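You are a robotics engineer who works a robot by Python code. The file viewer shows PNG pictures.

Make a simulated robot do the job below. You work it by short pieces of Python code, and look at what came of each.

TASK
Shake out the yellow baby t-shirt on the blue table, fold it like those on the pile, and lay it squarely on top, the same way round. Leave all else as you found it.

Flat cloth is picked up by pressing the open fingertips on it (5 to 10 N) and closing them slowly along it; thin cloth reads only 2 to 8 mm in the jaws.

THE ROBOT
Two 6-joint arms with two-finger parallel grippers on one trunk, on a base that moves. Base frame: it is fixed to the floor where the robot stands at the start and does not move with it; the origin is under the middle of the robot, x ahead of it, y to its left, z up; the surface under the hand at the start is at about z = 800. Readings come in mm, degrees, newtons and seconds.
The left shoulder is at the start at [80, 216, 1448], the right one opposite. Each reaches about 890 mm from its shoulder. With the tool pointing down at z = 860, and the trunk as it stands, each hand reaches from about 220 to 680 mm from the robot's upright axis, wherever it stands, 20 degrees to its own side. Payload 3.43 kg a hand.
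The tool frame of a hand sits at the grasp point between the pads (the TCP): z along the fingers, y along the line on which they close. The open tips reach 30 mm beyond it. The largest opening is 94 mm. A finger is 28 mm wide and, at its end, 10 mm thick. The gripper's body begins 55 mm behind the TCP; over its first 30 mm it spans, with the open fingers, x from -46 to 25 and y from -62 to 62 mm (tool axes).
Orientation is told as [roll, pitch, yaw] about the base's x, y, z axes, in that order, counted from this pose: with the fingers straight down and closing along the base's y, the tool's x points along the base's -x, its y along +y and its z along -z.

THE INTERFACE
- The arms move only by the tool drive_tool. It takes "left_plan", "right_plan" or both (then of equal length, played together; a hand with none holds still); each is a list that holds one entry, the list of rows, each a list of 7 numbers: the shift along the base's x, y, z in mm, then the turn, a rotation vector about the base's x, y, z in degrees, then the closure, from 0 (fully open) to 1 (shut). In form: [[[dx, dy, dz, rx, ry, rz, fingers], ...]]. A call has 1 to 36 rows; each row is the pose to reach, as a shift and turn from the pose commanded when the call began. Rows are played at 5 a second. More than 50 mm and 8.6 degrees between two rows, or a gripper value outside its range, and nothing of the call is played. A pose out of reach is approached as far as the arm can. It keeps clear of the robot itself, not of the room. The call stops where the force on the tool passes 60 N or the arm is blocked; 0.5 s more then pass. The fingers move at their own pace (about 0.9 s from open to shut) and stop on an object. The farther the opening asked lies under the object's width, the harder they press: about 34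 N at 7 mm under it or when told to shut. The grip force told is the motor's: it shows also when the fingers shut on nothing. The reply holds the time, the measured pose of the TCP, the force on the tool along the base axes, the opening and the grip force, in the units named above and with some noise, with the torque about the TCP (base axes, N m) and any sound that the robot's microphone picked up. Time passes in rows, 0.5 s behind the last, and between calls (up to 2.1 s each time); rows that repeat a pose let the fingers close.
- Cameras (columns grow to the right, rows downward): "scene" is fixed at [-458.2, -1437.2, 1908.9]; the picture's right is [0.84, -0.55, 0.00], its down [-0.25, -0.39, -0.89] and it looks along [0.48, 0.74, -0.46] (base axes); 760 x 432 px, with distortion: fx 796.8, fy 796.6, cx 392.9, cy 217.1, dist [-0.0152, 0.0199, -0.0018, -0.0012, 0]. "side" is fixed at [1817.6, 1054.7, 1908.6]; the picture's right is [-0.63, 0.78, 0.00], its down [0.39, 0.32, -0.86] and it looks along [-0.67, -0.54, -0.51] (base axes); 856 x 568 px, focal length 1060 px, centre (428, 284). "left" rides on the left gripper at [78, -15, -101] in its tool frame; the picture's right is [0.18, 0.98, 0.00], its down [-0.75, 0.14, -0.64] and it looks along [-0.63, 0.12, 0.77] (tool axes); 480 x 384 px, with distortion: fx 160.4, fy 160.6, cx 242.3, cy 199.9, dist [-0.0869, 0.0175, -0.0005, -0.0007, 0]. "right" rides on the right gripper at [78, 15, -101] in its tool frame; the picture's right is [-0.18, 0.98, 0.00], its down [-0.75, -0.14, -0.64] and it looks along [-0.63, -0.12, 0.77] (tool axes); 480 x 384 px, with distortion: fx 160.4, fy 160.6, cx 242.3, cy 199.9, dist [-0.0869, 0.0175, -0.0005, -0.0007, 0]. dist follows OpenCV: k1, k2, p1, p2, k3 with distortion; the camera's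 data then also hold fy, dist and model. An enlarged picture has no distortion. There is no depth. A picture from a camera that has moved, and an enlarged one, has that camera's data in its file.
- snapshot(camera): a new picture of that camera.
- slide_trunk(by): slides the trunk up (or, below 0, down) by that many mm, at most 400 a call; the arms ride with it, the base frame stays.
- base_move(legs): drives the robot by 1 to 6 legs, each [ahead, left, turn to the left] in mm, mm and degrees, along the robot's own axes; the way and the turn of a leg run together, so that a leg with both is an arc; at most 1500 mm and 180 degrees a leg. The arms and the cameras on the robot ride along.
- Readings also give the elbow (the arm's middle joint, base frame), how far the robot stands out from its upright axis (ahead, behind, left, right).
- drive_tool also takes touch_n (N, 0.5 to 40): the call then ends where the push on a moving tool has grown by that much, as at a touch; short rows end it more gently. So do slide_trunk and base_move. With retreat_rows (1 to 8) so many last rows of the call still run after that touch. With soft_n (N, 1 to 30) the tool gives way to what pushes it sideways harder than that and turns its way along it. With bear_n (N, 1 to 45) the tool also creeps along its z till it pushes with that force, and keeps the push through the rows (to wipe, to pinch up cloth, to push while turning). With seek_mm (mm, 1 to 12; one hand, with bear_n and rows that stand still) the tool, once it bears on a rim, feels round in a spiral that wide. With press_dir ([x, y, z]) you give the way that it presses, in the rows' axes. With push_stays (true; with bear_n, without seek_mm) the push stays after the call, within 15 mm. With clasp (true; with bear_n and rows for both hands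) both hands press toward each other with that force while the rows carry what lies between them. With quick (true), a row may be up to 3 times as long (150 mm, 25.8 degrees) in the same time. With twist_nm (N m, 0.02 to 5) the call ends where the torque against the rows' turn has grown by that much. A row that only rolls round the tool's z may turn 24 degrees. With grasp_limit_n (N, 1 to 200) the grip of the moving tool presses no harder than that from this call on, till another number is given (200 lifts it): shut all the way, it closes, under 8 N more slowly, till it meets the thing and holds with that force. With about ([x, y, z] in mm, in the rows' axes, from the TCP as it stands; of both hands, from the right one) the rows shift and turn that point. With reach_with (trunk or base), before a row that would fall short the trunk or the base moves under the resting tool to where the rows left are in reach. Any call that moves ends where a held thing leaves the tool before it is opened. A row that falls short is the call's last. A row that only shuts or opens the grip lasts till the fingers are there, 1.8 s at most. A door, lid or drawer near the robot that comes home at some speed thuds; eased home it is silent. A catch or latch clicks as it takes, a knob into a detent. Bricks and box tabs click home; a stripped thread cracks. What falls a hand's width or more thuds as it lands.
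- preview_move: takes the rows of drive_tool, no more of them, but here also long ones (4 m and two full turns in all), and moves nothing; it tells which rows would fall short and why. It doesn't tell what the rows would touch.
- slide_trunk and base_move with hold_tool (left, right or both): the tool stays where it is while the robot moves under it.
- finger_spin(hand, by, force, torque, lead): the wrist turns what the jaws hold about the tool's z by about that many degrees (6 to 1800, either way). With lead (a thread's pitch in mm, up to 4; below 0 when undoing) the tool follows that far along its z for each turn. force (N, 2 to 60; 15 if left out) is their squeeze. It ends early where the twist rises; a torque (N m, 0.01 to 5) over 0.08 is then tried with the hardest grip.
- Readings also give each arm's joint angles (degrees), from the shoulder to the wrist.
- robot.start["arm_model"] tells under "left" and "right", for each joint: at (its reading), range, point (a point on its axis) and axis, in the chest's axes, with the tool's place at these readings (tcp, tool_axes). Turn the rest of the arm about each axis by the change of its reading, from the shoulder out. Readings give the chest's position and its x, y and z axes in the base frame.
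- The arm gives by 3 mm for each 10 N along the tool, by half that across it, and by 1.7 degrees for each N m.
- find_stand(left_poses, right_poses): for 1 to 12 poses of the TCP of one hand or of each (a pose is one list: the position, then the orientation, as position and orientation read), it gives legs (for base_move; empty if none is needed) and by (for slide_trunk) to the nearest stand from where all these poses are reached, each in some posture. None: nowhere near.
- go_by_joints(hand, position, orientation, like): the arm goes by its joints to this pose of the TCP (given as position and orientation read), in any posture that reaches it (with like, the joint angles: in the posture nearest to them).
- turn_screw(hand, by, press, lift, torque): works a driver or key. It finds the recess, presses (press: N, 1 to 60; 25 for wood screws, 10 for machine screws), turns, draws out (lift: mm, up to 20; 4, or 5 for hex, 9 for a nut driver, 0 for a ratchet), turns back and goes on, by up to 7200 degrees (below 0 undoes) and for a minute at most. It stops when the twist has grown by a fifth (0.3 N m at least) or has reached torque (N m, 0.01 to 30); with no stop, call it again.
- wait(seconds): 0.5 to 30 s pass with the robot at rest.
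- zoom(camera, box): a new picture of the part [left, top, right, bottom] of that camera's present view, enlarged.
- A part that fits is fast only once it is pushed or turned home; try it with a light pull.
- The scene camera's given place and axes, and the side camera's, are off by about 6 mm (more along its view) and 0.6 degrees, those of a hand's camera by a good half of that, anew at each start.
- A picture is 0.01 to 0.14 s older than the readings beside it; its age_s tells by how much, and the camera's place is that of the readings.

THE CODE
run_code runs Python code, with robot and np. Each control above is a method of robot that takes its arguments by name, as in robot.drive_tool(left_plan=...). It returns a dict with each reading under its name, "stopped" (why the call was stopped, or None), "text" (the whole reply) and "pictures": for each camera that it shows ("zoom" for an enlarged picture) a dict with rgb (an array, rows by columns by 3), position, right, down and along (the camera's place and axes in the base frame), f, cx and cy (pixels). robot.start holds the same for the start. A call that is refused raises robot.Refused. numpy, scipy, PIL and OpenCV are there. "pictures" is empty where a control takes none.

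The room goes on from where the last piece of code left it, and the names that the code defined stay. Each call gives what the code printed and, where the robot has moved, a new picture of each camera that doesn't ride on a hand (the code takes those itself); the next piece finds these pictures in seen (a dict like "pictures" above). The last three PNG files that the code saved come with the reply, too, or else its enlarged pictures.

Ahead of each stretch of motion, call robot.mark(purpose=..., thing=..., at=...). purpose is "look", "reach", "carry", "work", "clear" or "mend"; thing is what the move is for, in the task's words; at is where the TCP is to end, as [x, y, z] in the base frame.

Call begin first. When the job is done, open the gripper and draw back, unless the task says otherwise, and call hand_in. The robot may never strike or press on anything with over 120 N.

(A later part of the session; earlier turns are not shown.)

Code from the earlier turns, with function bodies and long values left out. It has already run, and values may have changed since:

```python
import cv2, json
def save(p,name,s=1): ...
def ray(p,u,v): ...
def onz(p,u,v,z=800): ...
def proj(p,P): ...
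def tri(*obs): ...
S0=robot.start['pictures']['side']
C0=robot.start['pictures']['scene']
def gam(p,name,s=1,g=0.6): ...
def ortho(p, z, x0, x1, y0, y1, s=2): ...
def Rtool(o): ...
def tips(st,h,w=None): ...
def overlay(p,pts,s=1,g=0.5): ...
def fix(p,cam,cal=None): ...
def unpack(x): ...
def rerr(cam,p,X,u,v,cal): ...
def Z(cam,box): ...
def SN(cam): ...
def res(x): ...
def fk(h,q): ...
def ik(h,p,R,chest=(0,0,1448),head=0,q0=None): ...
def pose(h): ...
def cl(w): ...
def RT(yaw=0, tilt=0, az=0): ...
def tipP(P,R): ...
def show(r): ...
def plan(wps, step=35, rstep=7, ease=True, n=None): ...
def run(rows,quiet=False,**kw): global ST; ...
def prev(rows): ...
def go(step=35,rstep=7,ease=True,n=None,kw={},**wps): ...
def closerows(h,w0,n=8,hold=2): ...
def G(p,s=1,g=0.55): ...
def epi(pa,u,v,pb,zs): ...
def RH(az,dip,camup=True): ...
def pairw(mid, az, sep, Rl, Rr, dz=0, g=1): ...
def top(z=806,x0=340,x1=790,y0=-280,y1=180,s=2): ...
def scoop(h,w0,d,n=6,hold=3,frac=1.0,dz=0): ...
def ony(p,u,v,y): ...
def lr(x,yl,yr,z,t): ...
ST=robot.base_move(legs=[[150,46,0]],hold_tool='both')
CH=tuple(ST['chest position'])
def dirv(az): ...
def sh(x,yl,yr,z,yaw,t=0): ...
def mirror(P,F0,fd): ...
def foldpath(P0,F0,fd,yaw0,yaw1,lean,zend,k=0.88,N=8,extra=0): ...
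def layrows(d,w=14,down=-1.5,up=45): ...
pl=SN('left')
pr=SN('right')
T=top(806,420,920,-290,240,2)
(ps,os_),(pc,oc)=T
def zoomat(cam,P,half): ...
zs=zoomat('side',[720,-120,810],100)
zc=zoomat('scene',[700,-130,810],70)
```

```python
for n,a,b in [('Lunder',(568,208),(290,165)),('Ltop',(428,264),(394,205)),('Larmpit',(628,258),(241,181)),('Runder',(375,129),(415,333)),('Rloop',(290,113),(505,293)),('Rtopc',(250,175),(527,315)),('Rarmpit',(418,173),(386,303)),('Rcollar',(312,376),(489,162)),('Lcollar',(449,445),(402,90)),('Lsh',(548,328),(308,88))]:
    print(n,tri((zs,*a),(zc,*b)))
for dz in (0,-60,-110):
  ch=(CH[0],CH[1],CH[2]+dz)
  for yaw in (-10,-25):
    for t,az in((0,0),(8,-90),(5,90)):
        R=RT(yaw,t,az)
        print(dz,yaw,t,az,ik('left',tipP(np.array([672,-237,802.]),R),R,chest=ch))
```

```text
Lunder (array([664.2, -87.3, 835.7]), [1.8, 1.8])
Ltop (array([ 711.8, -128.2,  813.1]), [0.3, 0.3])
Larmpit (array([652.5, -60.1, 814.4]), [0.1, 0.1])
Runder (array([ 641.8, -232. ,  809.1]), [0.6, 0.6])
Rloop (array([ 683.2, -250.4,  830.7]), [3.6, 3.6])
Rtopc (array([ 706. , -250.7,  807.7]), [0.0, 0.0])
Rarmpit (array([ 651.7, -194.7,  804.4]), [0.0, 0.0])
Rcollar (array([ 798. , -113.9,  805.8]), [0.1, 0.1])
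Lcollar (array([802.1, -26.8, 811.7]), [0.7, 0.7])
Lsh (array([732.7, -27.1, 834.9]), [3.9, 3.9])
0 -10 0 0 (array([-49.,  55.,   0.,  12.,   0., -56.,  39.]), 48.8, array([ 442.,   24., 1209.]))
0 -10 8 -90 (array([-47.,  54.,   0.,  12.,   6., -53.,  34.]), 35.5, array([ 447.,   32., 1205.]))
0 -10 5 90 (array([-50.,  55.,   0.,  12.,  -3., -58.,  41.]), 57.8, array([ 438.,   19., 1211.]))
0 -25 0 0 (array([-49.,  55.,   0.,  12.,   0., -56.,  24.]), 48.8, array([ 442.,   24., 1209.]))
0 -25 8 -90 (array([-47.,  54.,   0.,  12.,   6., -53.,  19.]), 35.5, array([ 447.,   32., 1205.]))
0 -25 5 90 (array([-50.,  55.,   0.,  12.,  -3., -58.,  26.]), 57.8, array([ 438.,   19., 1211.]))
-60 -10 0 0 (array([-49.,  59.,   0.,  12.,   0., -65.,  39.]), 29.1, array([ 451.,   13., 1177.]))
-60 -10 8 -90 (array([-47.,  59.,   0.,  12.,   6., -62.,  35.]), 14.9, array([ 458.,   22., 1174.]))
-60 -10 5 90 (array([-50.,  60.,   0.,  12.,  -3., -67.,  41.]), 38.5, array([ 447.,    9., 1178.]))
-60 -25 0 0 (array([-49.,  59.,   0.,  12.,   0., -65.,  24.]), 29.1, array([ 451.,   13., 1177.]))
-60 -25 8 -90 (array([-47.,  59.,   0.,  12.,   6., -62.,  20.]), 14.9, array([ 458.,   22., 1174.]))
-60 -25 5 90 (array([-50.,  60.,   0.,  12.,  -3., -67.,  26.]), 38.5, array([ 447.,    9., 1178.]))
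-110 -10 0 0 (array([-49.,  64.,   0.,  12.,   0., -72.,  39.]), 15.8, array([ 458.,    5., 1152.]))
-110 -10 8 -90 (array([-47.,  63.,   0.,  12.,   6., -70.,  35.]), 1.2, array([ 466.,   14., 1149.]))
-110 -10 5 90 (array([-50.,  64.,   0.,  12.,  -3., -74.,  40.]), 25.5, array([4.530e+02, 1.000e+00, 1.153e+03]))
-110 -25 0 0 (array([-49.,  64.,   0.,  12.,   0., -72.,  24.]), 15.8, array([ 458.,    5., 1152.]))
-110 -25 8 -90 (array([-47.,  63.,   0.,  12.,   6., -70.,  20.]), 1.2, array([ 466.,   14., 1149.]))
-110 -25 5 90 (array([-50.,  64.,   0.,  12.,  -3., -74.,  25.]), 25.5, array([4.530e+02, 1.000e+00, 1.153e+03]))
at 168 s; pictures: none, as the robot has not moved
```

```python
for dz in (-110,-130,-150):
    ch=(CH[0],CH[1],CH[2]+dz)
    print('--',dz)
    R=RT(-15,4,-90);print('Lcuff',ik('left',tipP(np.array([668,-234,802.]),R),R,chest=ch)[:2])
    R=RT(-15,0,-90);print('Lcuff0',ik('left',tipP(np.array([668,-234,802.]),R),R,chest=ch)[:2])
    p,R=pose('right');print('Rnow',ik('right',p,R,chest=ch)[:2])
    for P,t,az in [((490,-178,802),4,90),((490,-178,802),10,20),((490,-135,840),12,0),((490,-100,811),15,60),((490,-80,850),18,50)]:
        R=RT(0,t,az);print('R',P,t,az,ik('right',tipP(np.array(P,float),R),R,chest=ch)[:2])
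    for P,t in [((472,-115,803),6),((480,-115,850),15),((630,-125,950),25),((790,-130,815),15)]:
        R=RT(90,t,0);print('Rhalf',P,t,ik('right',tipP(np.array(P,float),R),R,chest=ch)[:2])
        R=RT(-90,t,0);print('Lhalf',P,t,ik('left',tipP(np.array(P,float)+[0,110,0],R),R,chest=ch)[:2])
zh=zoomat('side',[490,-90,810],80); zhc=zoomat('scene',[490,-90,810],60)
gam(zh,'zs.png',1,0.8); gam(zhc,'zc.png',1,0.8)
save({'rgb':G({'rgb':ortho(pr,806,420,600,-230,60,3)},1,0.6)},'or.png')
```

```text
-- -110
Lcuff (array([-48.,  63.,   0.,  12.,   3., -72.,  32.]), 5.3)
Lcuff0 (array([-49.,  64.,   0.,  12.,   0., -73.,  34.]), 12.7)
Rnow (array([ -15.,  -10.,    0.,  136.,   17., -115.,   28.]), 16.8)
R (490, -178, 802) 4 90 (array([   5.,  -14.,    0.,  131.,    4., -115.,   -3.]), 9.2)
R (490, -178, 802) 10 20 (array([   6.,  -18.,    0.,  135.,    5., -108.,   -4.]), 0.0)
R (490, -135, 840) 12 0 (array([  -9.,  -17.,    0.,  141.,   -2., -112.,    8.]), 0.0)
R (490, -100, 811) 15 60 (array([  -4.,  -17.,    0.,  135.,   13., -109.,   10.]), 0.0)
R (490, -80, 850) 18 50 (array([  -9.,  -16.,    0.,  142.,   12., -111.,   15.]), 0.0)
Rhalf (472, -115, 803) 6 (array([ -14.,  -18.,    0.,  135.,   -2., -112.,  -76.]), 0.0)
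Lhalf (472, -115, 803) 6 (array([ -51.,    1.,    0.,  117.,   -5., -115.,  -41.]), 0.0)
Rhalf (480, -115, 850) 15 (array([ -16.,  -20.,    0.,  144.,   -4., -110.,  -76.]), 0.0)
Lhalf (480, -115, 850) 15 (array([ -55.,    1.,    0.,  125.,  -14., -115.,  -42.]), 5.0)
Rhalf (630, -125, 950) 25 (array([  -9.,    6.,    0.,  137.,   -4., -115.,  -84.]), 10.5)
Lhalf (630, -125, 950) 25 (array([ -43.,   20.,    0.,  117.,  -19., -115.,  -59.]), 6.0)
Rhalf (790, -130, 815) 15 (array([ -5.,  25.,   0.,  85.,  -1., -95., -86.]), 0.0)
Lhalf (790, -130, 815) 15 (array([-30.,  38.,   0.,  63.,  -7., -88., -61.]), 0.0)
-- -130
Lcuff (array([-48.,  65.,   0.,  12.,   3., -75.,  32.]), 0.7)
Lcuff0 (array([-49.,  65.,   0.,  12.,   0., -76.,  34.]), 8.2)
Rnow (array([ -15.,  -10.,    0.,  139.,   17., -115.,   29.]), 26.0)
R (490, -178, 802) 4 90 (array([   5.,  -15.,    0.,  135.,    5., -115.,   -3.]), 18.6)
R (490, -178, 802) 10 20 (array([   6.,  -17.,    0.,  138.,    5., -112.,   -4.]), 0.0)
R (490, -135, 840) 12 0 (array([  -9.,  -16.,    0.,  144.,   -2., -115.,    8.]), 3.8)
R (490, -100, 811) 15 60 (array([  -4.,  -15.,    0.,  138.,   13., -113.,   11.]), 0.0)
R (490, -80, 850) 18 50 (array([  -9.,  -15.,    0.,  144.,   13., -115.,   16.]), 0.6)
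Rhalf (472, -115, 803) 6 (array([ -14.,  -17.,    0.,  138.,   -2., -115.,  -76.]), 1.8)
Lhalf (472, -115, 803) 6 (array([ -51.,    1.,    0.,  120.,   -5., -115.,  -42.]), 8.7)
Rhalf (480, -115, 850) 15 (array([ -16.,  -17.,    0.,  147.,   -5., -115.,  -76.]), 0.7)
Lhalf (480, -115, 850) 15 (array([ -55.,    1.,    0.,  128.,  -14., -115.,  -43.]), 14.4)
Rhalf (630, -125, 950) 25 (array([  -9.,    6.,    0.,  139.,   -4., -115.,  -84.]), 19.7)
Lhalf (630, -125, 950) 25 (array([ -43.,   21.,    0.,  119.,  -20., -115.,  -60.]), 14.5)
Rhalf (790, -130, 815) 15 (array([ -5.,  26.,   0.,  87.,  -1., -98., -86.]), 0.0)
Lhalf (790, -130, 815) 15 (array([-30.,  38.,   0.,  66.,  -7., -91., -61.]), 0.0)
-- -150
Lcuff (array([-48.,  60.,   0.,  27.,   3., -84.,  32.]), 0.0)
Lcuff0 (array([-49.,  67.,   0.,  12.,   0., -78.,  34.]), 4.1)
Rnow (array([ -15.,  -10.,    0.,  142.,   18., -115.,   30.]), 35.2)
R (490, -178, 802) 4 90 (array([   5.,  -15.,    0.,  138.,    5., -115.,   -3.]), 27.9)
R (490, -178, 802) 10 20 (array([   6.,  -16.,    0.,  141.,    5., -115.,   -3.]), 2.5)
R (490, -135, 840) 12 0 (array([  -9.,  -16.,    0.,  147.,   -2., -115.,    8.]), 13.2)
R (490, -100, 811) 15 60 (array([  -4.,  -15.,    0.,  140.,   14., -115.,   12.]), 4.9)
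R (490, -80, 850) 18 50 (array([  -9.,  -15.,    0.,  147.,   13., -115.,   17.]), 9.9)
Rhalf (472, -115, 803) 6 (array([ -14.,  -18.,    0.,  142.,   -2., -115.,  -77.]), 11.1)
Lhalf (472, -115, 803) 6 (array([ -51.,    1.,    0.,  124.,   -5., -115.,  -42.]), 18.4)
Rhalf (480, -115, 850) 15 (array([ -17.,  -16.,    0.,  147.,   -5., -115.,  -76.]), 17.8)
Lhalf (480, -115, 850) 15 (array([ -55.,    1.,    0.,  131.,  -15., -115.,  -44.]), 23.7)
Rhalf (630, -125, 950) 25 (array([  -9.,    7.,    0.,  141.,   -5., -115.,  -85.]), 28.9)
Lhalf (630, -125, 950) 25 (array([ -43.,   21.,    0.,  121.,  -21., -115.,  -61.]), 22.9)
Rhalf (790, -130, 815) 15 (array([  -5.,   27.,    0.,   89.,   -1., -101.,  -86.]), 0.0)
Lhalf (790, -130, 815) 15 (array([-30.,  39.,   0.,  68.,  -7., -94., -62.]), 0.0)
at 168 s; pictures: zs.png, zc.png, or.png
```

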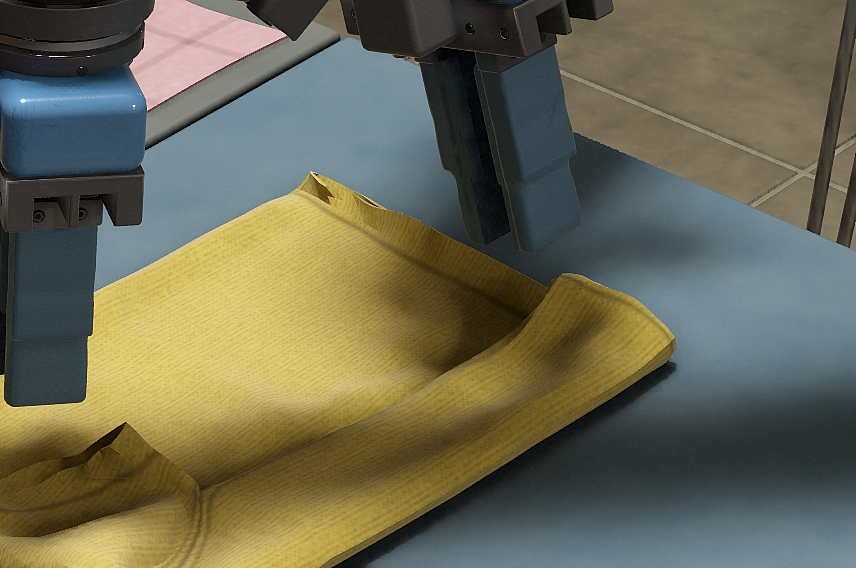

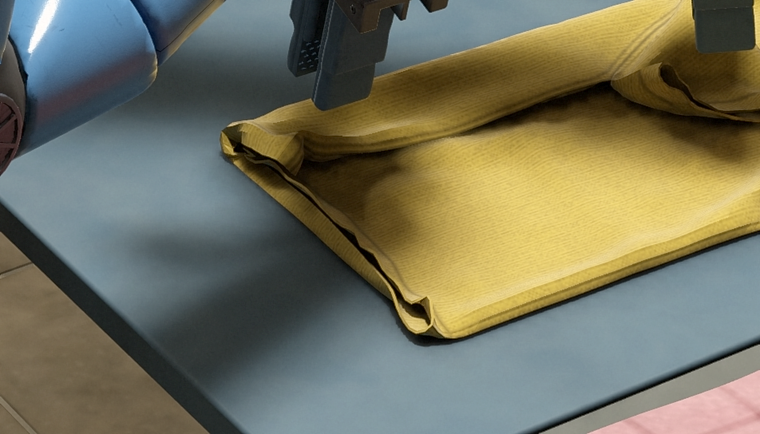

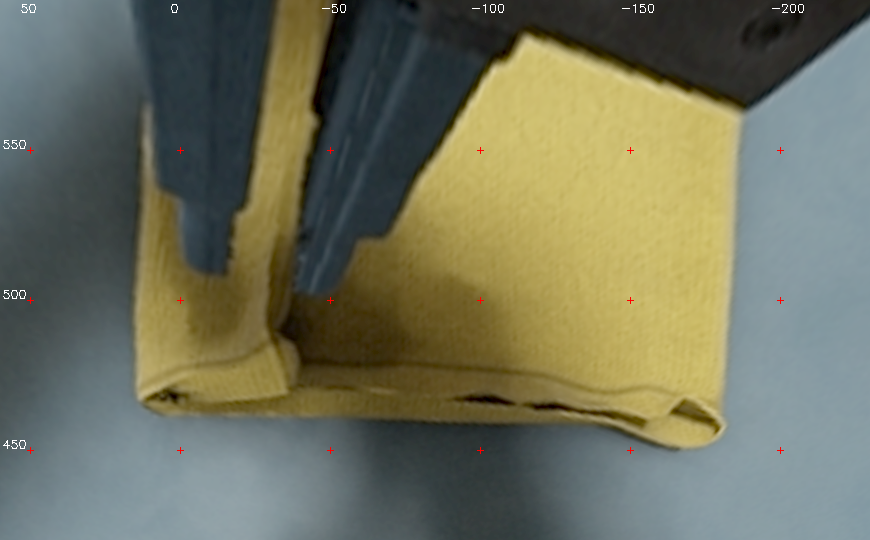

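```python
a=SN('scene');b=SN('side')
gam(a,'a.png',2,0.6);gam(b,'b.png',1.5,0.6) if False else gam(b,'b.png',2,0.6)
for hd,dz in ((-15,-50),(-15,-70),(-20,-50)):
    ch=(CH[0],CH[1],CH[2]+dz)
    print('--',hd,dz)
    R=RT(-15,4,75);print('Lcuff',ik('left',tipP(np.array([668,-234,802.]),R),R,chest=ch,head=hd)[:2])
    p,R=pose('right');print('Rnow',ik('right',p,R,chest=ch,head=hd)[:2])
    for P,t,az in [((490,-178,802),4,90),((490,-135,850),5,90),((490,-100,811),15,90)]:
        R=RT(0,t,az);print('R',P,t,az,ik('right',tipP(np.array(P,float),R),R,chest=ch,head=hd)[:2])
    for P,t in [((472,-115,803),6),((480,-115,850),15),((630,-125,950),25),((790,-130,815),15)]:
        R=RT(90,t,0);print('Rhalf',P,t,ik('right',tipP(np.array(P,float),R),R,chest=ch,head=hd)[:2])
        R=RT(-90,t,0);print('Lhalf',P,t,ik('left',tipP(np.array(P,float)+[0,110,0],R),R,chest=ch,head=hd)[:2])
```

```text
-- -15 -50
Lcuff (array([-37.,  58.,   0.,  12.,  -3., -73.,  38.]), 0.4)
Rnow (array([ -30.,   -1.,    0.,  117.,   16., -111.,   25.]), 0.0)
R (490, -178, 802) 4 90 (array([ -13.,   -5.,    0.,  113.,    4., -108.,   -1.]), 0.0)
R (490, -135, 850) 5 90 (array([ -20.,   -4.,    0.,  120.,    6., -115.,    7.]), 2.5)
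R (490, -100, 811) 15 90 (array([ -19.,   -5.,    0.,  113.,   16., -106.,    9.]), 0.0)
Rhalf (472, -115, 803) 6 (array([ -29.,  -11.,    0.,  118.,   -1., -102.,  -76.]), 0.0)
Lhalf (472, -115, 803) 6 (array([ -41.,  -10.,    0.,  117.,   -5., -104.,  -36.]), 0.0)
Rhalf (480, -115, 850) 15 (array([ -31.,  -14.,    0.,  128.,   -4., -100.,  -76.]), 0.0)
Lhalf (480, -115, 850) 15 (array([ -46.,  -11.,    0.,  126.,  -14., -107.,  -34.]), 0.0)
Rhalf (630, -125, 950) 25 (array([ -24.,    9.,    0.,  121.,   -4., -105.,  -83.]), 0.0)
Lhalf (630, -125, 950) 25 (array([ -30.,    7.,    0.,  123.,  -19., -111.,  -55.]), 0.0)
Rhalf (790, -130, 815) 15 (array([-20.,  35.,   0.,  57.,  -1., -78., -84.]), 0.0)
Lhalf (790, -130, 815) 15 (array([-15.,  26.,   0.,  73.,  -7., -86., -61.]), 0.0)
-- -15 -70
Lcuff (array([-37.,  51.,   0.,  30.,  -3., -84.,  37.]), 0.0)
Rnow (array([ -30.,   -0.,    0.,  120.,   16., -114.,   26.]), 0.0)
R (490, -178, 802) 4 90 (array([ -13.,   -5.,    0.,  116.,    4., -111.,   -0.]), 0.0)
R (490, -135, 850) 5 90 (array([ -20.,   -4.,    0.,  123.,    6., -115.,    8.]), 12.3)
R (490, -100, 811) 15 90 (array([ -19.,   -5.,    0.,  116.,   16., -110.,   10.]), 0.0)
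Rhalf (472, -115, 803) 6 (array([ -29.,  -10.,    0.,  121.,   -1., -105.,  -76.]), 0.0)
Lhalf (472, -115, 803) 6 (array([ -41.,   -9.,    0.,  120.,   -5., -108.,  -36.]), 0.0)
Rhalf (480, -115, 850) 15 (array([ -31.,  -12.,    0.,  131.,   -4., -104.,  -76.]), 0.0)
Lhalf (480, -115, 850) 15 (array([ -46.,   -9.,    0.,  128.,  -14., -111.,  -35.]), 0.0)
Rhalf (630, -125, 950) 25 (array([ -24.,   11.,    0.,  122.,   -4., -109.,  -83.]), 0.0)
Lhalf (630, -125, 950) 25 (array([ -30.,    9.,    0.,  125.,  -19., -115.,  -56.]), 0.0)
Rhalf (790, -130, 815) 15 (array([-20.,  35.,   0.,  61.,  -1., -81., -84.]), 0.0)
Lhalf (790, -130, 815) 15 (array([-15.,  26.,   0.,  76.,  -7., -89., -61.]), 0.0)
-- -20 -50
Lcuff (array([-32.,  45.,   0.,  38.,  -3., -86.,  38.]), 0.0)
Rnow (array([ -34.,    2.,    0.,  114.,   16., -110.,   24.]), 0.0)
R (490, -178, 802) 4 90 (array([ -18.,   -2.,    0.,  110.,    4., -108.,   -0.]), 0.0)
R (490, -135, 850) 5 90 (array([ -25.,   -0.,    0.,  116.,    6., -115.,    7.]), 1.9)
R (490, -100, 811) 15 90 (array([ -24.,   -2.,    0.,  110.,   16., -106.,    9.]), 0.0)
Rhalf (472, -115, 803) 6 (array([ -33.,   -8.,    0.,  115.,   -1., -102.,  -77.]), 0.0)
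Lhalf (472, -115, 803) 6 (array([ -37.,  -13.,    0.,  120.,   -5., -104.,  -34.]), 0.0)
Rhalf (480, -115, 850) 15 (array([ -35.,  -10.,    0.,  125.,   -4., -100.,  -77.]), 0.0)
Lhalf (480, -115, 850) 15 (array([ -42.,  -14.,    0.,  128.,  -14., -107.,  -33.]), 0.0)
Rhalf (630, -125, 950) 25 (array([ -29.,   12.,    0.,  117.,   -4., -104.,  -83.]), 0.0)
Lhalf (630, -125, 950) 25 (array([ -26.,    5.,    0.,  127.,  -19., -112.,  -54.]), 0.0)
Rhalf (790, -130, 815) 15 (array([-25.,  40.,   0.,  49.,  -1., -74., -84.]), 0.0)
Lhalf (790, -130, 815) 15 (array([ -9.,  22.,   0.,  78.,  -7., -88., -61.]), 0.0)
at 168 s; pictures: a.png, b.png
```

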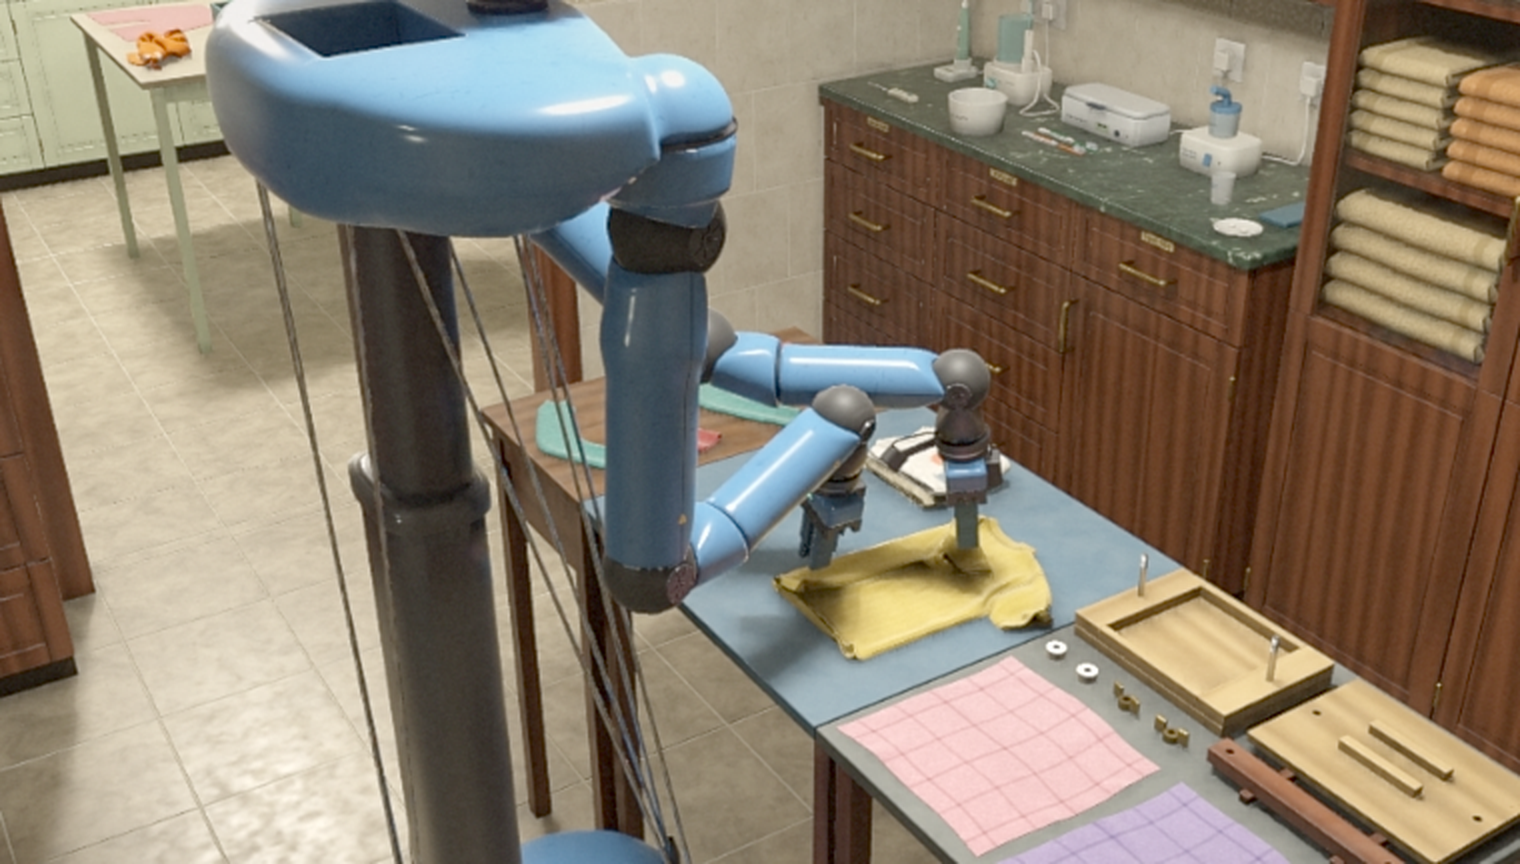

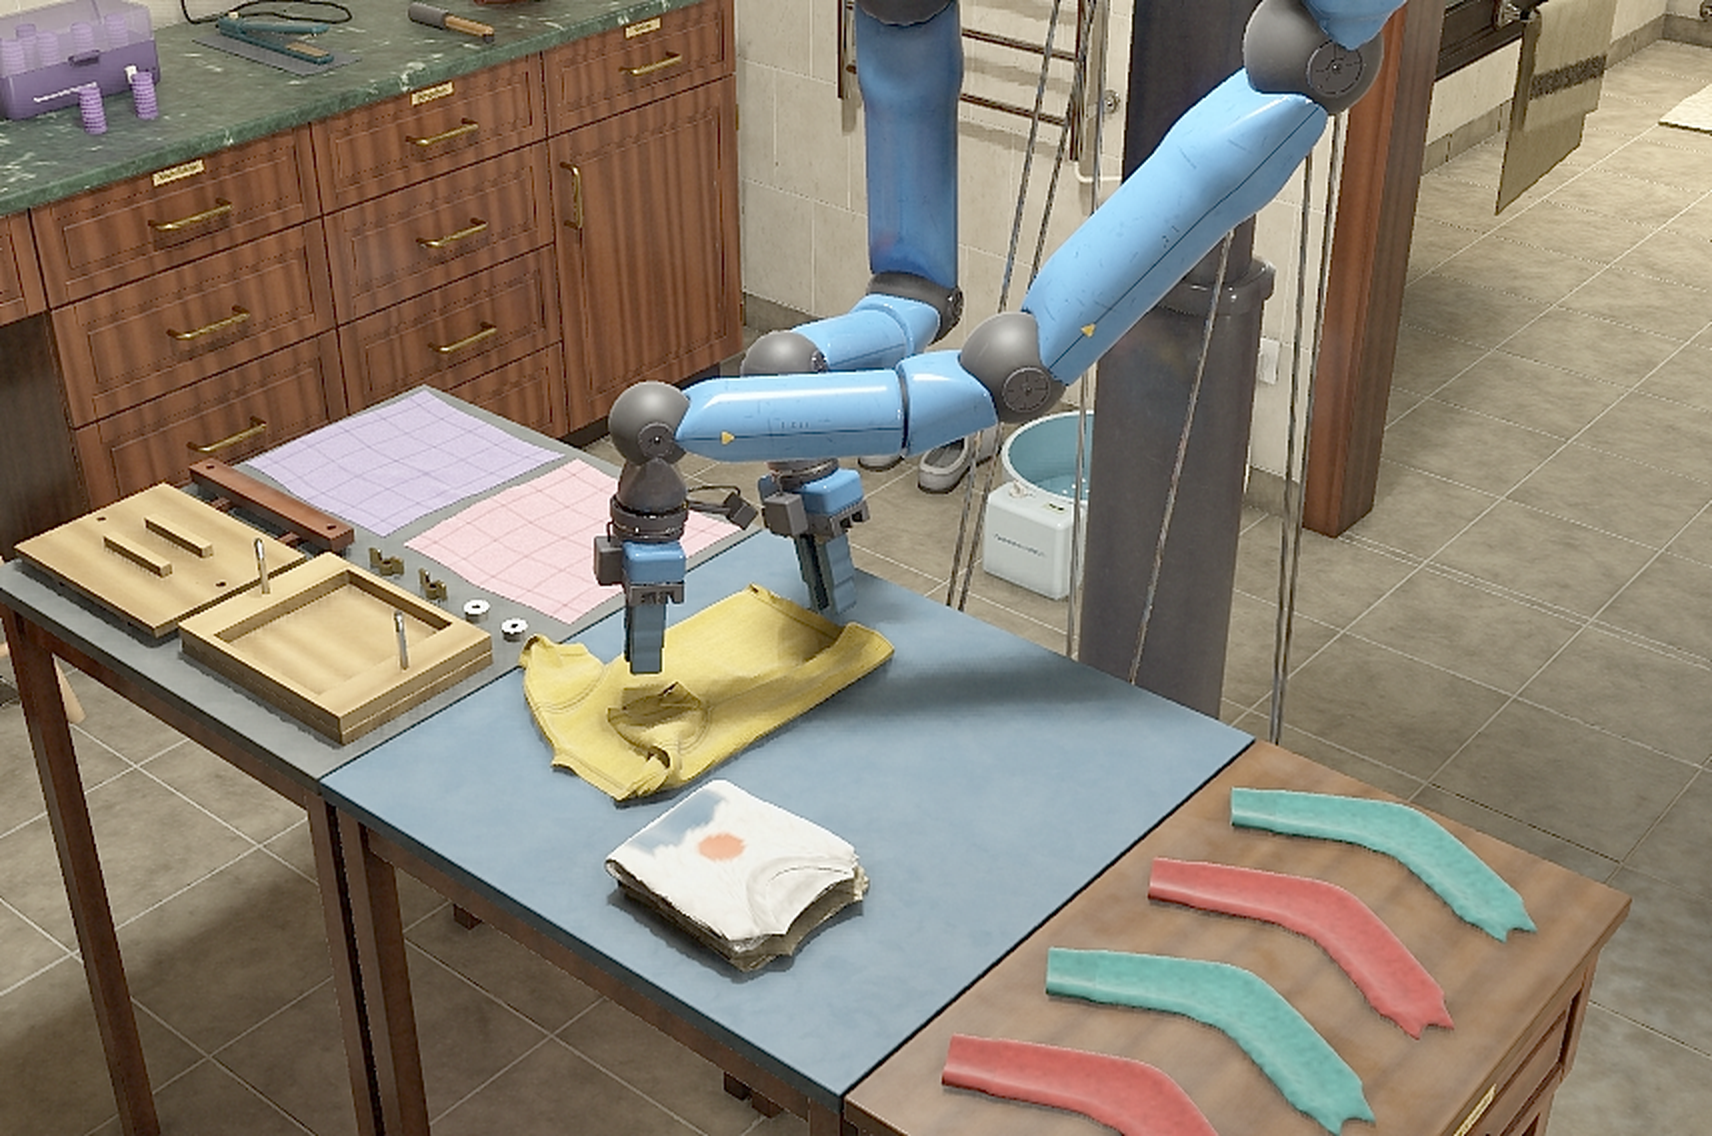

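```python
def rayd(p,u,v):
    q=onz(p,u,v,0);d=np.array(q)-np.array(p['position']);return d/np.linalg.norm(d)
def planeof(p,a,b):
    n=np.cross(rayd(p,*(np.array(a)/2)),rayd(p,*(np.array(b)/2)));return n/np.linalg.norm(n),np.array(p['position'],float)
sc={'A':((290,340),(395,860)),'B1':((470,400),(655,825)),'B2':((500,400),(650,800)),'C1':((560,400),(665,840)),'C2':((572,400),(680,860))}
sd={'R1':((1010,260),(950,605)),'R2':((1040,260),(962,610)),'M':((1088,260),(1073,650)),'N':((1222,260),(1135,680)),'L1':((1303,260),(1275,740)),'L2':((1326,260),(1283,745))}
for i,s in sc.items():
    n1,p1=planeof(a,*s)
    for j,t in sd.items():
        n2,p2=planeof(b,*t)
        o=[]
        for z in (400,780,1200):
            X=np.linalg.solve(np.array([n1,n2,[0,0,1]]),[n1@p1,n2@p2,z]);o.append((X[:2]-[154,44]).round())
        print(i,j,o)
```

```text
A R1 [array([-301., -416.]), array([-302., -362.]), array([-303., -302.])]
A R2 [array([-296., -394.]), array([-293., -322.]), array([-289., -242.])]
A M [array([-244., -177.]), array([-263., -199.]), array([-285., -224.])]
A N [array([-222.,  -84.]), array([-226.,  -43.]), array([-230.,    2.])]
A L1 [array([-165.,  153.]), array([-187.,  119.]), array([-212.,   81.])]
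A L2 [array([-163.,  161.]), array([-182.,  139.]), array([-204.,  114.])]
B1 R1 [array([ 126., -153.]), array([  14., -167.]), array([-109., -182.])]
B1 R2 [array([ 126., -151.]), array([  20., -142.]), array([ -98., -132.])]
B1 M [array([184.,  98.]), array([54.,  5.]), array([-90., -98.])]
B1 N [array([188., 117.]), array([ 77., 106.]), array([-46.,  93.])]
B1 L1 [array([246., 367.]), array([117., 277.]), array([-26., 177.])]
B1 L2 [array([245., 363.]), array([119., 288.]), array([-20., 205.])]
B2 R1 [array([ 122., -155.]), array([  27., -159.]), array([ -78., -163.])]
B2 R2 [array([ 123., -153.]), array([  34., -134.]), array([ -64., -112.])]
B2 M [array([193., 104.]), array([76., 19.]), array([-54., -75.])]
B2 N [array([198., 122.]), array([103., 118.]), array([ -2., 114.])]
B2 L1 [array([267., 378.]), array([151., 294.]), array([ 22., 202.])]
B2 L2 [array([266., 373.]), array([153., 305.]), array([ 29., 229.])]
C1 R1 [array([  99., -169.]), array([  51., -144.]), array([  -3., -117.])]
C1 R2 [array([ 100., -166.]), array([  60., -119.]), array([ 15., -67.])]
C1 M [array([202., 110.]), array([122.,  49.]), array([ 33., -19.])]
C1 N [array([208., 127.]), array([157., 145.]), array([101., 165.])]
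C1 L1 [array([308., 399.]), array([226., 334.]), array([136., 262.])]
C1 L2 [array([306., 393.]), array([230., 342.]), array([145., 286.])]
C2 R1 [array([ 116., -159.]), array([  68., -134.]), array([  14., -106.])]
C2 R2 [array([ 117., -156.]), array([  77., -109.]), array([ 33., -57.])]
C2 M [array([222., 123.]), array([141.,  61.]), array([51., -7.])]
C2 N [array([227., 137.]), array([176., 154.]), array([120., 174.])]
C2 L1 [array([331., 411.]), array([248., 345.]), array([157., 272.])]
C2 L2 [array([328., 404.]), array([251., 353.]), array([166., 296.])]
at 168 s; pictures: none, as the robot has not moved
```

```python
robot.mark(purpose='work',thing='yellow baby t-shirt: press the folded left shoulder and sleeve flat',at=[670,-97,837])
Ra=RT(-20,6,-20);Rb=RT(-36,5,-125)
A=lambda p,R:(tipP(np.array(p,float),R),R,cl(14))
w=[A((725,-50,858),Ra),A((747,-20,846),Ra),A((747,-18,806.5),Ra)]
rows=plan({'left':w},step=28)
rows['left']=np.vstack([rows['left'],rows['left'][-1:]])
prev(rows)
r=run(rows)
w=[A((745,-20,840),Ra),A((700,-65,850),Rb),A((680,-84,841),Rb),A((670,-97,807),Rb)]
rows=plan({'left':w},step=28)
rows['left']=np.vstack([rows['left'],rows['left'][-1:]])
r=run(rows)
Rl=RT(5,4,95);Rr=RT(20,4,110)
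robot.mark(purpose='reach',thing='yellow baby t-shirt: right cuff and right side edge',at=[700,-65,925])
r=go(left=[A((670,-97,840),Rb),(tipP(np.array([700,-65,900.]),Rl),Rl,cl(29))],right=[(None,None,None),(tipP(np.array([530,-55,900.]),Rr),Rr,cl(29))])
pl=SN('left');gam(pl,'l.png',2,0.9)
zs=zoomat('side',[720,-120,810],100); gam(zs,'zs.png',1,0.8)
```

```text
{'left': 8} every row is in reach
stopped: None t 169.9
left [744.4 -17.6 836.8] [0.1, -6.0, -20.4] tip [747.3 -18.6 807.5] F [-0.9, -1.1, 3.8] w 14.6 g 0.4 q [-29.0, 39.0, 0.0, 42.0, -1.0, -75.0, 9.0]
right [495.4 -43.8 884.1] [15.3, 0.3, -3.7] tip [495.8 -36.  855.6] F [0.9, -0.1, -1.0] w 14.4 g 0.0 q [-15.0, -13.0, 0.0, 119.0, 15.0, -101.0, 23.0]
chest [152.2, 46.3, 1388.8] [154.2, 43.7, -0.2] []
stopped: None t 171.9
left [672.1 -94.6 835.6] [-4.8, 0.0, -35.8] tip [670.7 -96.6 806.2] F [-0.6, 0.5, 2.7] w 14.6 g 0.1 q [-37.0, 40.0, 0.0, 40.0, 5.0, -80.0, 1.0]
right [495.9 -43.6 883.9] [15.3, 0.3, -3.7] tip [496.3 -35.8 855.4] F [1.2, 0.3, -0.9] w 14.4 g 0.0 q [-15.0, -13.0, 0.0, 119.0, 15.0, -101.0, 23.0]
chest [153.0, 46.1, 1388.9] [154.2, 43.7, -0.2] []
stopped: None t 174.0
left [699.8 -67.2 929.1] [3.7, -0.1, 5.0] tip [699.7 -65.3 899.7] F [-1.6, -0.2, -0.1] w 29.5 g 0.1 q [-36.0, 40.0, 0.0, 57.0, -3.0, -99.0, 41.0]
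right [527.3 -54.8 923.5] [4.7, 0.0, 18.3] tip [526.5 -52.5 894.1] F [0.7, -0.3, -0.2] w 29.3 g 0.0 q [-18.0, -4.0, 0.0, 119.0, 5.0, -115.0, 2.0]
chest [152.7, 46.1, 1388.8] [154.2, 43.7, -0.2] ['right hand out of reach, approached as far as the arm can: row 8 (row 8: joint 5 at its end (1 is at the shoulder); short by 7.0 mm and 2.0 degrees)']
at 174 s; pictures: scene, side, l.png, zs.png
```

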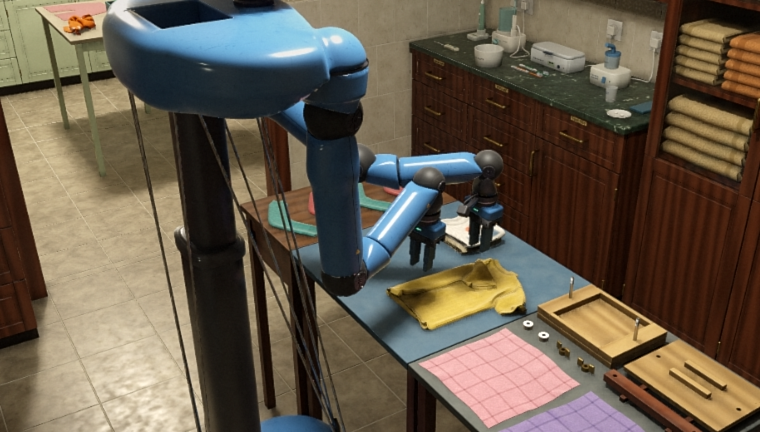

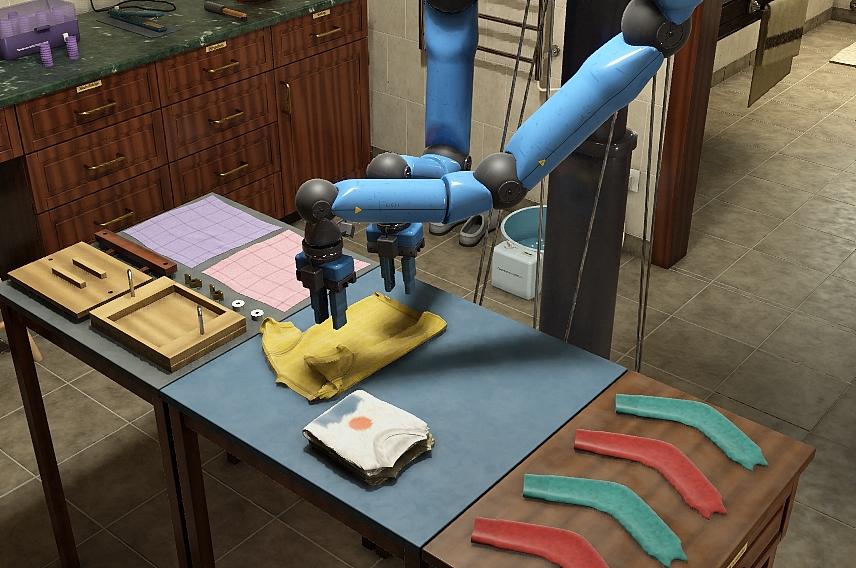

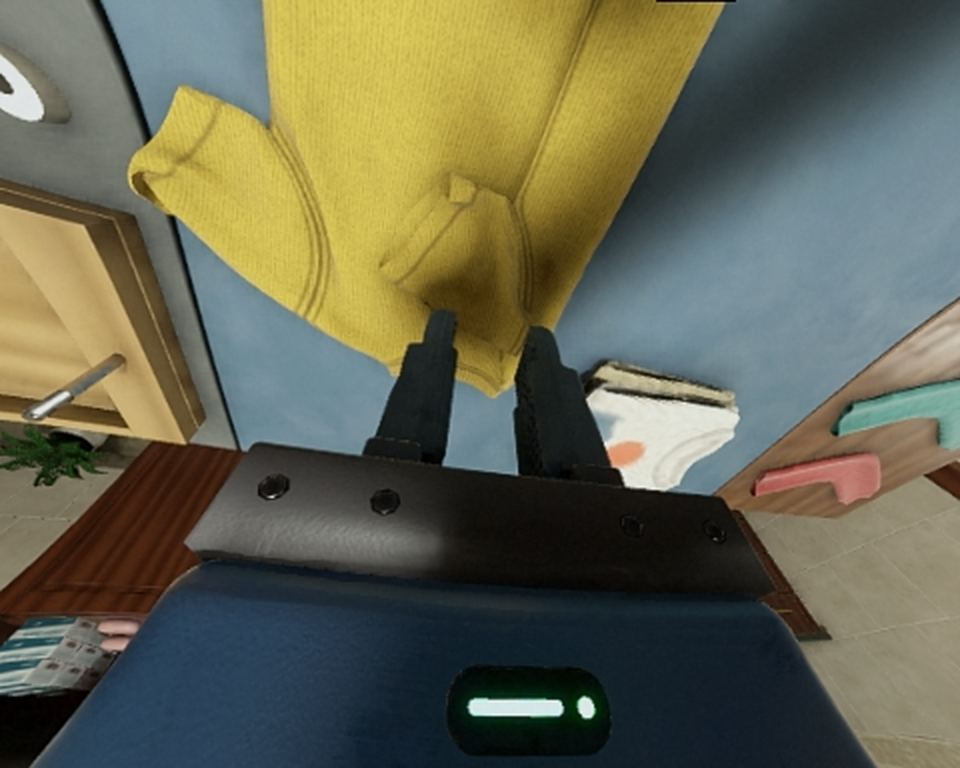

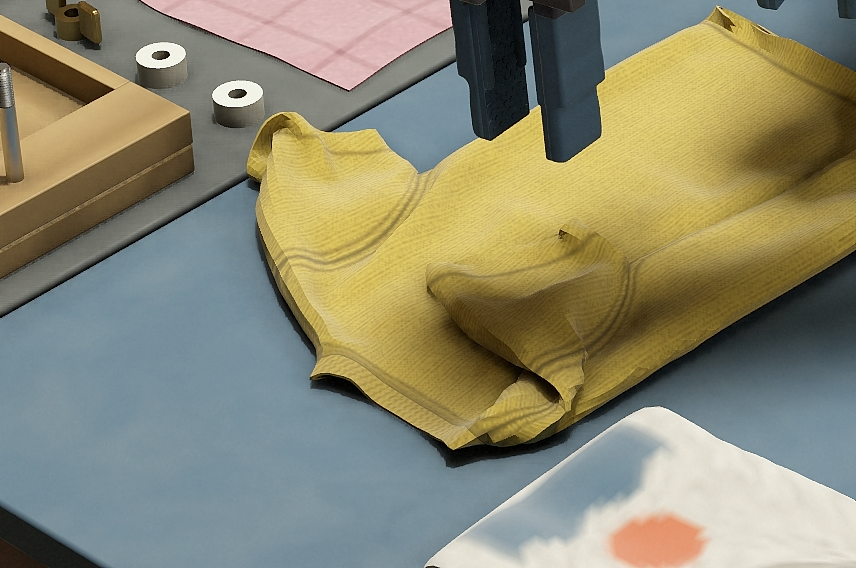

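```python
robot.mark(purpose='reach',thing='yellow baby t-shirt: right cuff and right side edge',at=[630,-245,885])
ST=robot.base_move(legs=[[0,0,-20]]);show(ST)
if not ST['stopped']:
    ST=robot.slide_trunk(by=-45);show(ST)
CH=tuple(ST['chest position']);HD=ST['robot x, y, heading'][2]
pl=SN('left');pr=SN('right')
save({'rgb':np.hstack([G(pl,2,0.8),G(pr,2,0.7)])},'lr.png')
save({'rgb':np.hstack([G({'rgb':ortho(pl,806,560,780,-320,-100,3)},1,0.8),G({'rgb':ortho(pr,806,400,620,-280,-60,3)},1,0.7)])},'o.png')
```

```text
stopped: None t 175.6
left [ 629.  -246.3  928.9] [3.7, -0.1, -15.0] tip [ 629.5 -244.5  899.5] F [-0.1, -1.0, 0.8] w 29.5 g 0.1 q [-36.0, 40.0, 0.0, 57.0, -3.0, -99.0, 41.0]
right [ 470.9 -176.1  923.1] [4.7, 0.0, -1.6] tip [ 471.  -173.7  893.7] F [-0.3, -1.1, 0.7] w 29.3 g 0.1 q [-18.0, -4.0, 0.0, 119.0, 5.0, -115.0, 2.0]
chest [153.4, 46.7, 1388.8] [152.2, 49.4, -20.0] []
stopped: None t 176.8
left [ 628.9 -246.7  884.7] [3.7, -0.1, -15.0] tip [ 629.4 -244.9  855.3] F [-0.7, -0.2, 0.8] w 29.5 g 0.1 q [-36.0, 40.0, 0.0, 57.0, -3.0, -99.0, 41.0]
right [ 470.2 -175.9  878.8] [4.8, -0.1, -1.6] tip [ 470.3 -173.4  849.4] F [-0.1, -0.1, 0.8] w 29.3 g 0.1 q [-18.0, -4.0, 0.0, 119.0, 5.0, -115.0, 2.0]
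chest [152.5, 46.2, 1344.0] [152.2, 49.3, -19.9] []
at 177 s; pictures: scene, side, lr.png, o.png
```

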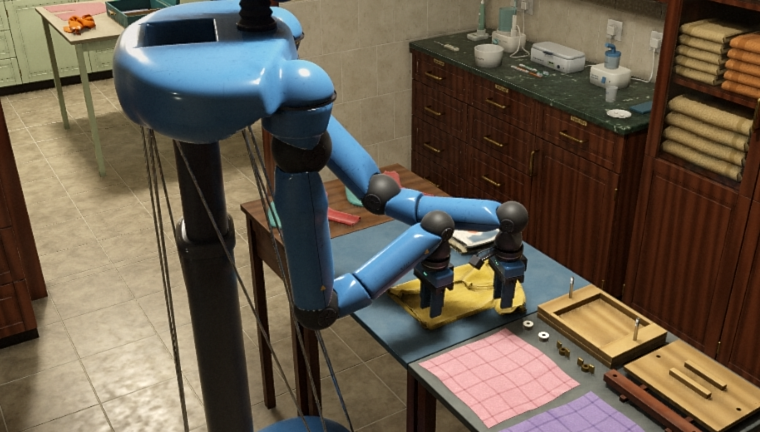

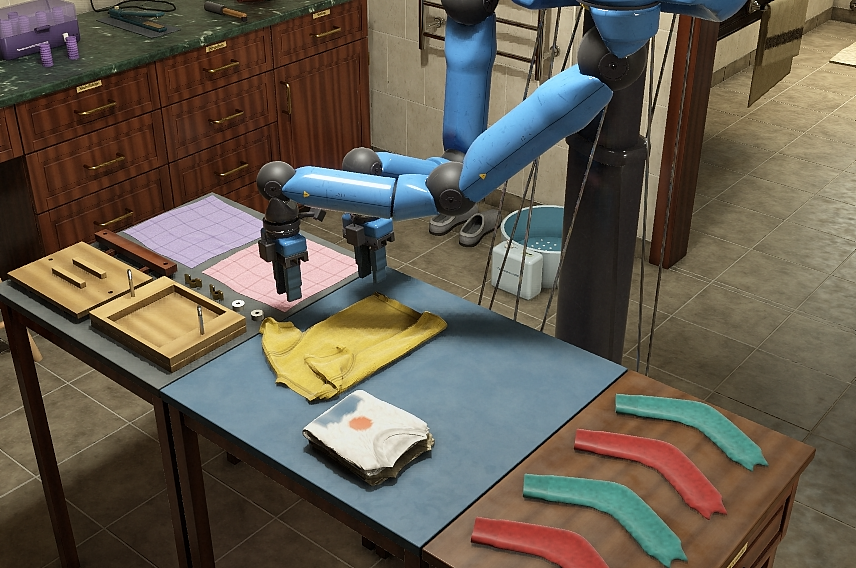

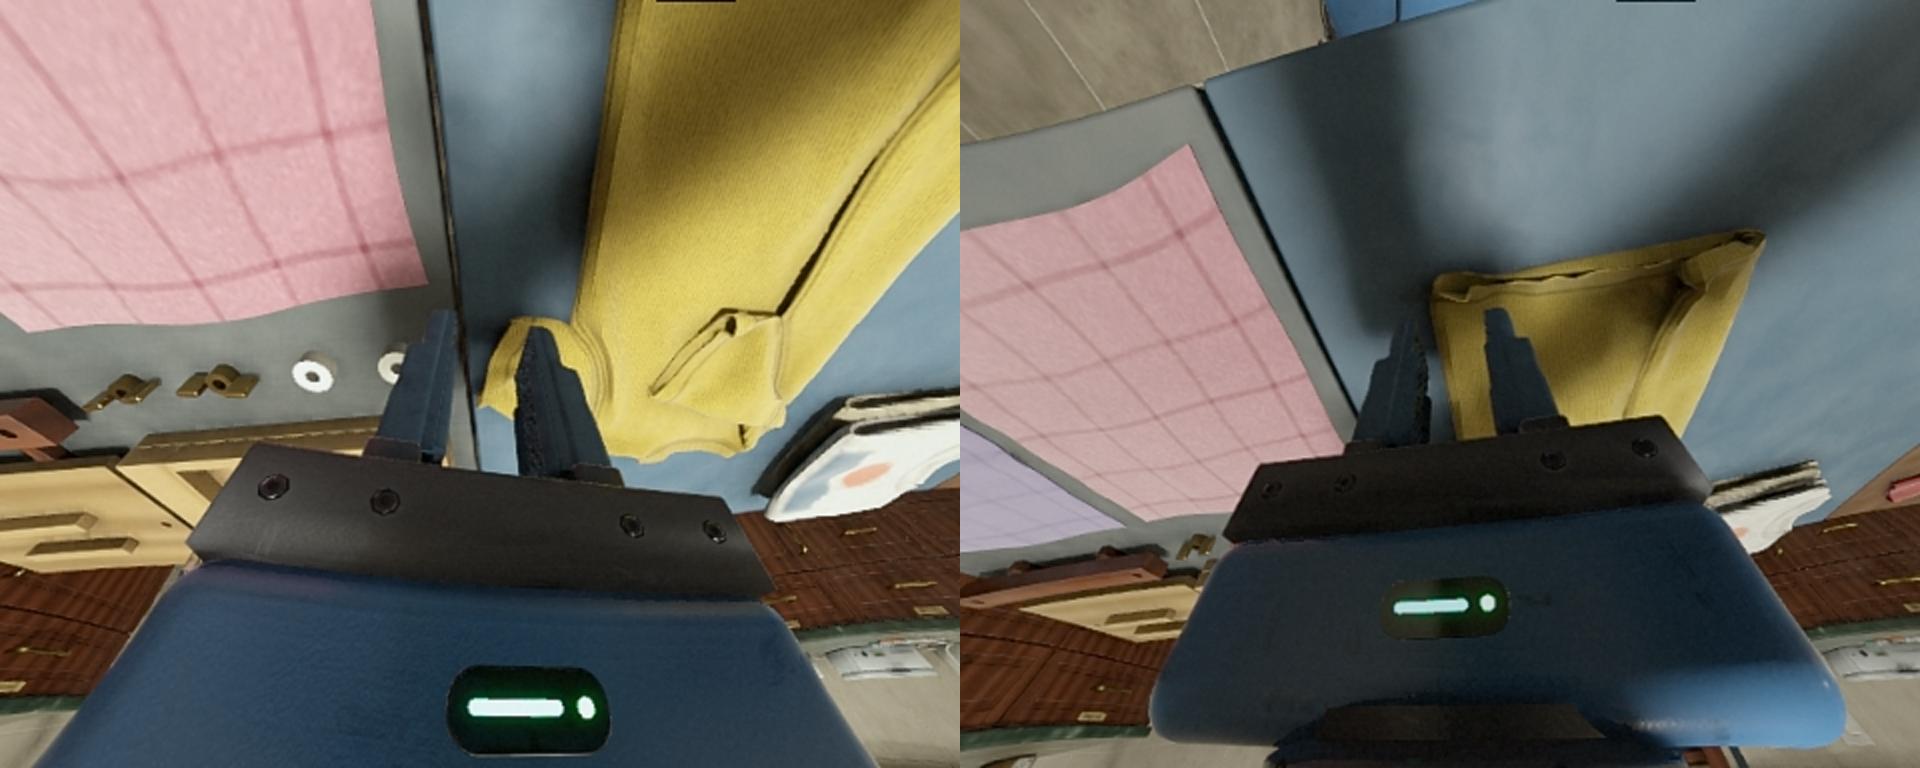

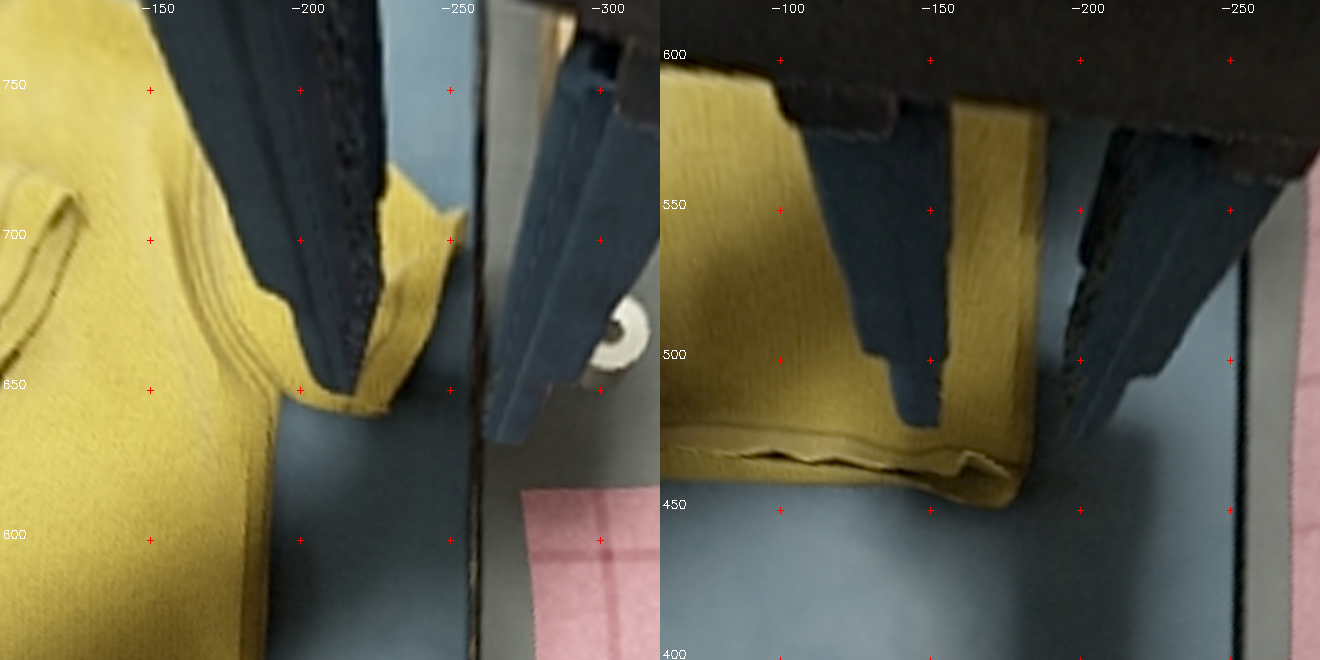

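```python
nL=dirv(-111);nR=dirv(-92)
eL=np.array([673,-242.5,803.]);eR=np.array([492,-184.5,802.5])
Rl=RT(-21,4,69);Rr=RT(-2,4,88)
gL=eL-6*nL;gR=eR-6*nR
up=np.array([0,0,1.])
robot.mark(purpose='reach',thing='yellow baby t-shirt: right cuff and right side edge',at=tipP(gL,Rl).round().tolist())
rows=plan({'left':[(tipP(gL+up*36,Rl),Rl,cl(29)),(tipP(gL,Rl),Rl,cl(29))],'right':[(tipP(gR+up*30,Rr),Rr,cl(29)),(tipP(gR,Rr),Rr,cl(29))]},step=18)
prev(rows);r=run(rows)
pl=SN('left');pr=SN('right')
def crop(p,g=0.7): return G({'rgb':p['rgb'][90:250,150:340]},4,g)
save({'rgb':np.hstack([crop(pl),crop(pr)])},'lr.png')
```

```text
{'left': 6, 'right': 6} every row is in reach
stopped: None t 178.5
left [ 674.4 -239.2  832.2] [4.1, 0.1, -21.0] tip [ 675.1 -237.2  802.8] F [-0.9, -0.8, 0.9] w 29.5 g 0.1 q [-32.0, 48.0, 0.0, 31.0, -4.0, -82.0, 32.0]
right [ 492.8 -181.1  831.7] [3.8, 0.0, -2.1] tip [ 492.9 -179.1  802.3] F [1.3, 1.4, 3.0] w 29.3 g 0.1 q [-18.0, -2.0, 0.0, 109.0, 4.0, -107.0, 1.0]
chest [152.5, 46.1, 1344.0] [152.2, 49.3, -19.9] []
at 178 s; pictures: scene, side, lr.png
```

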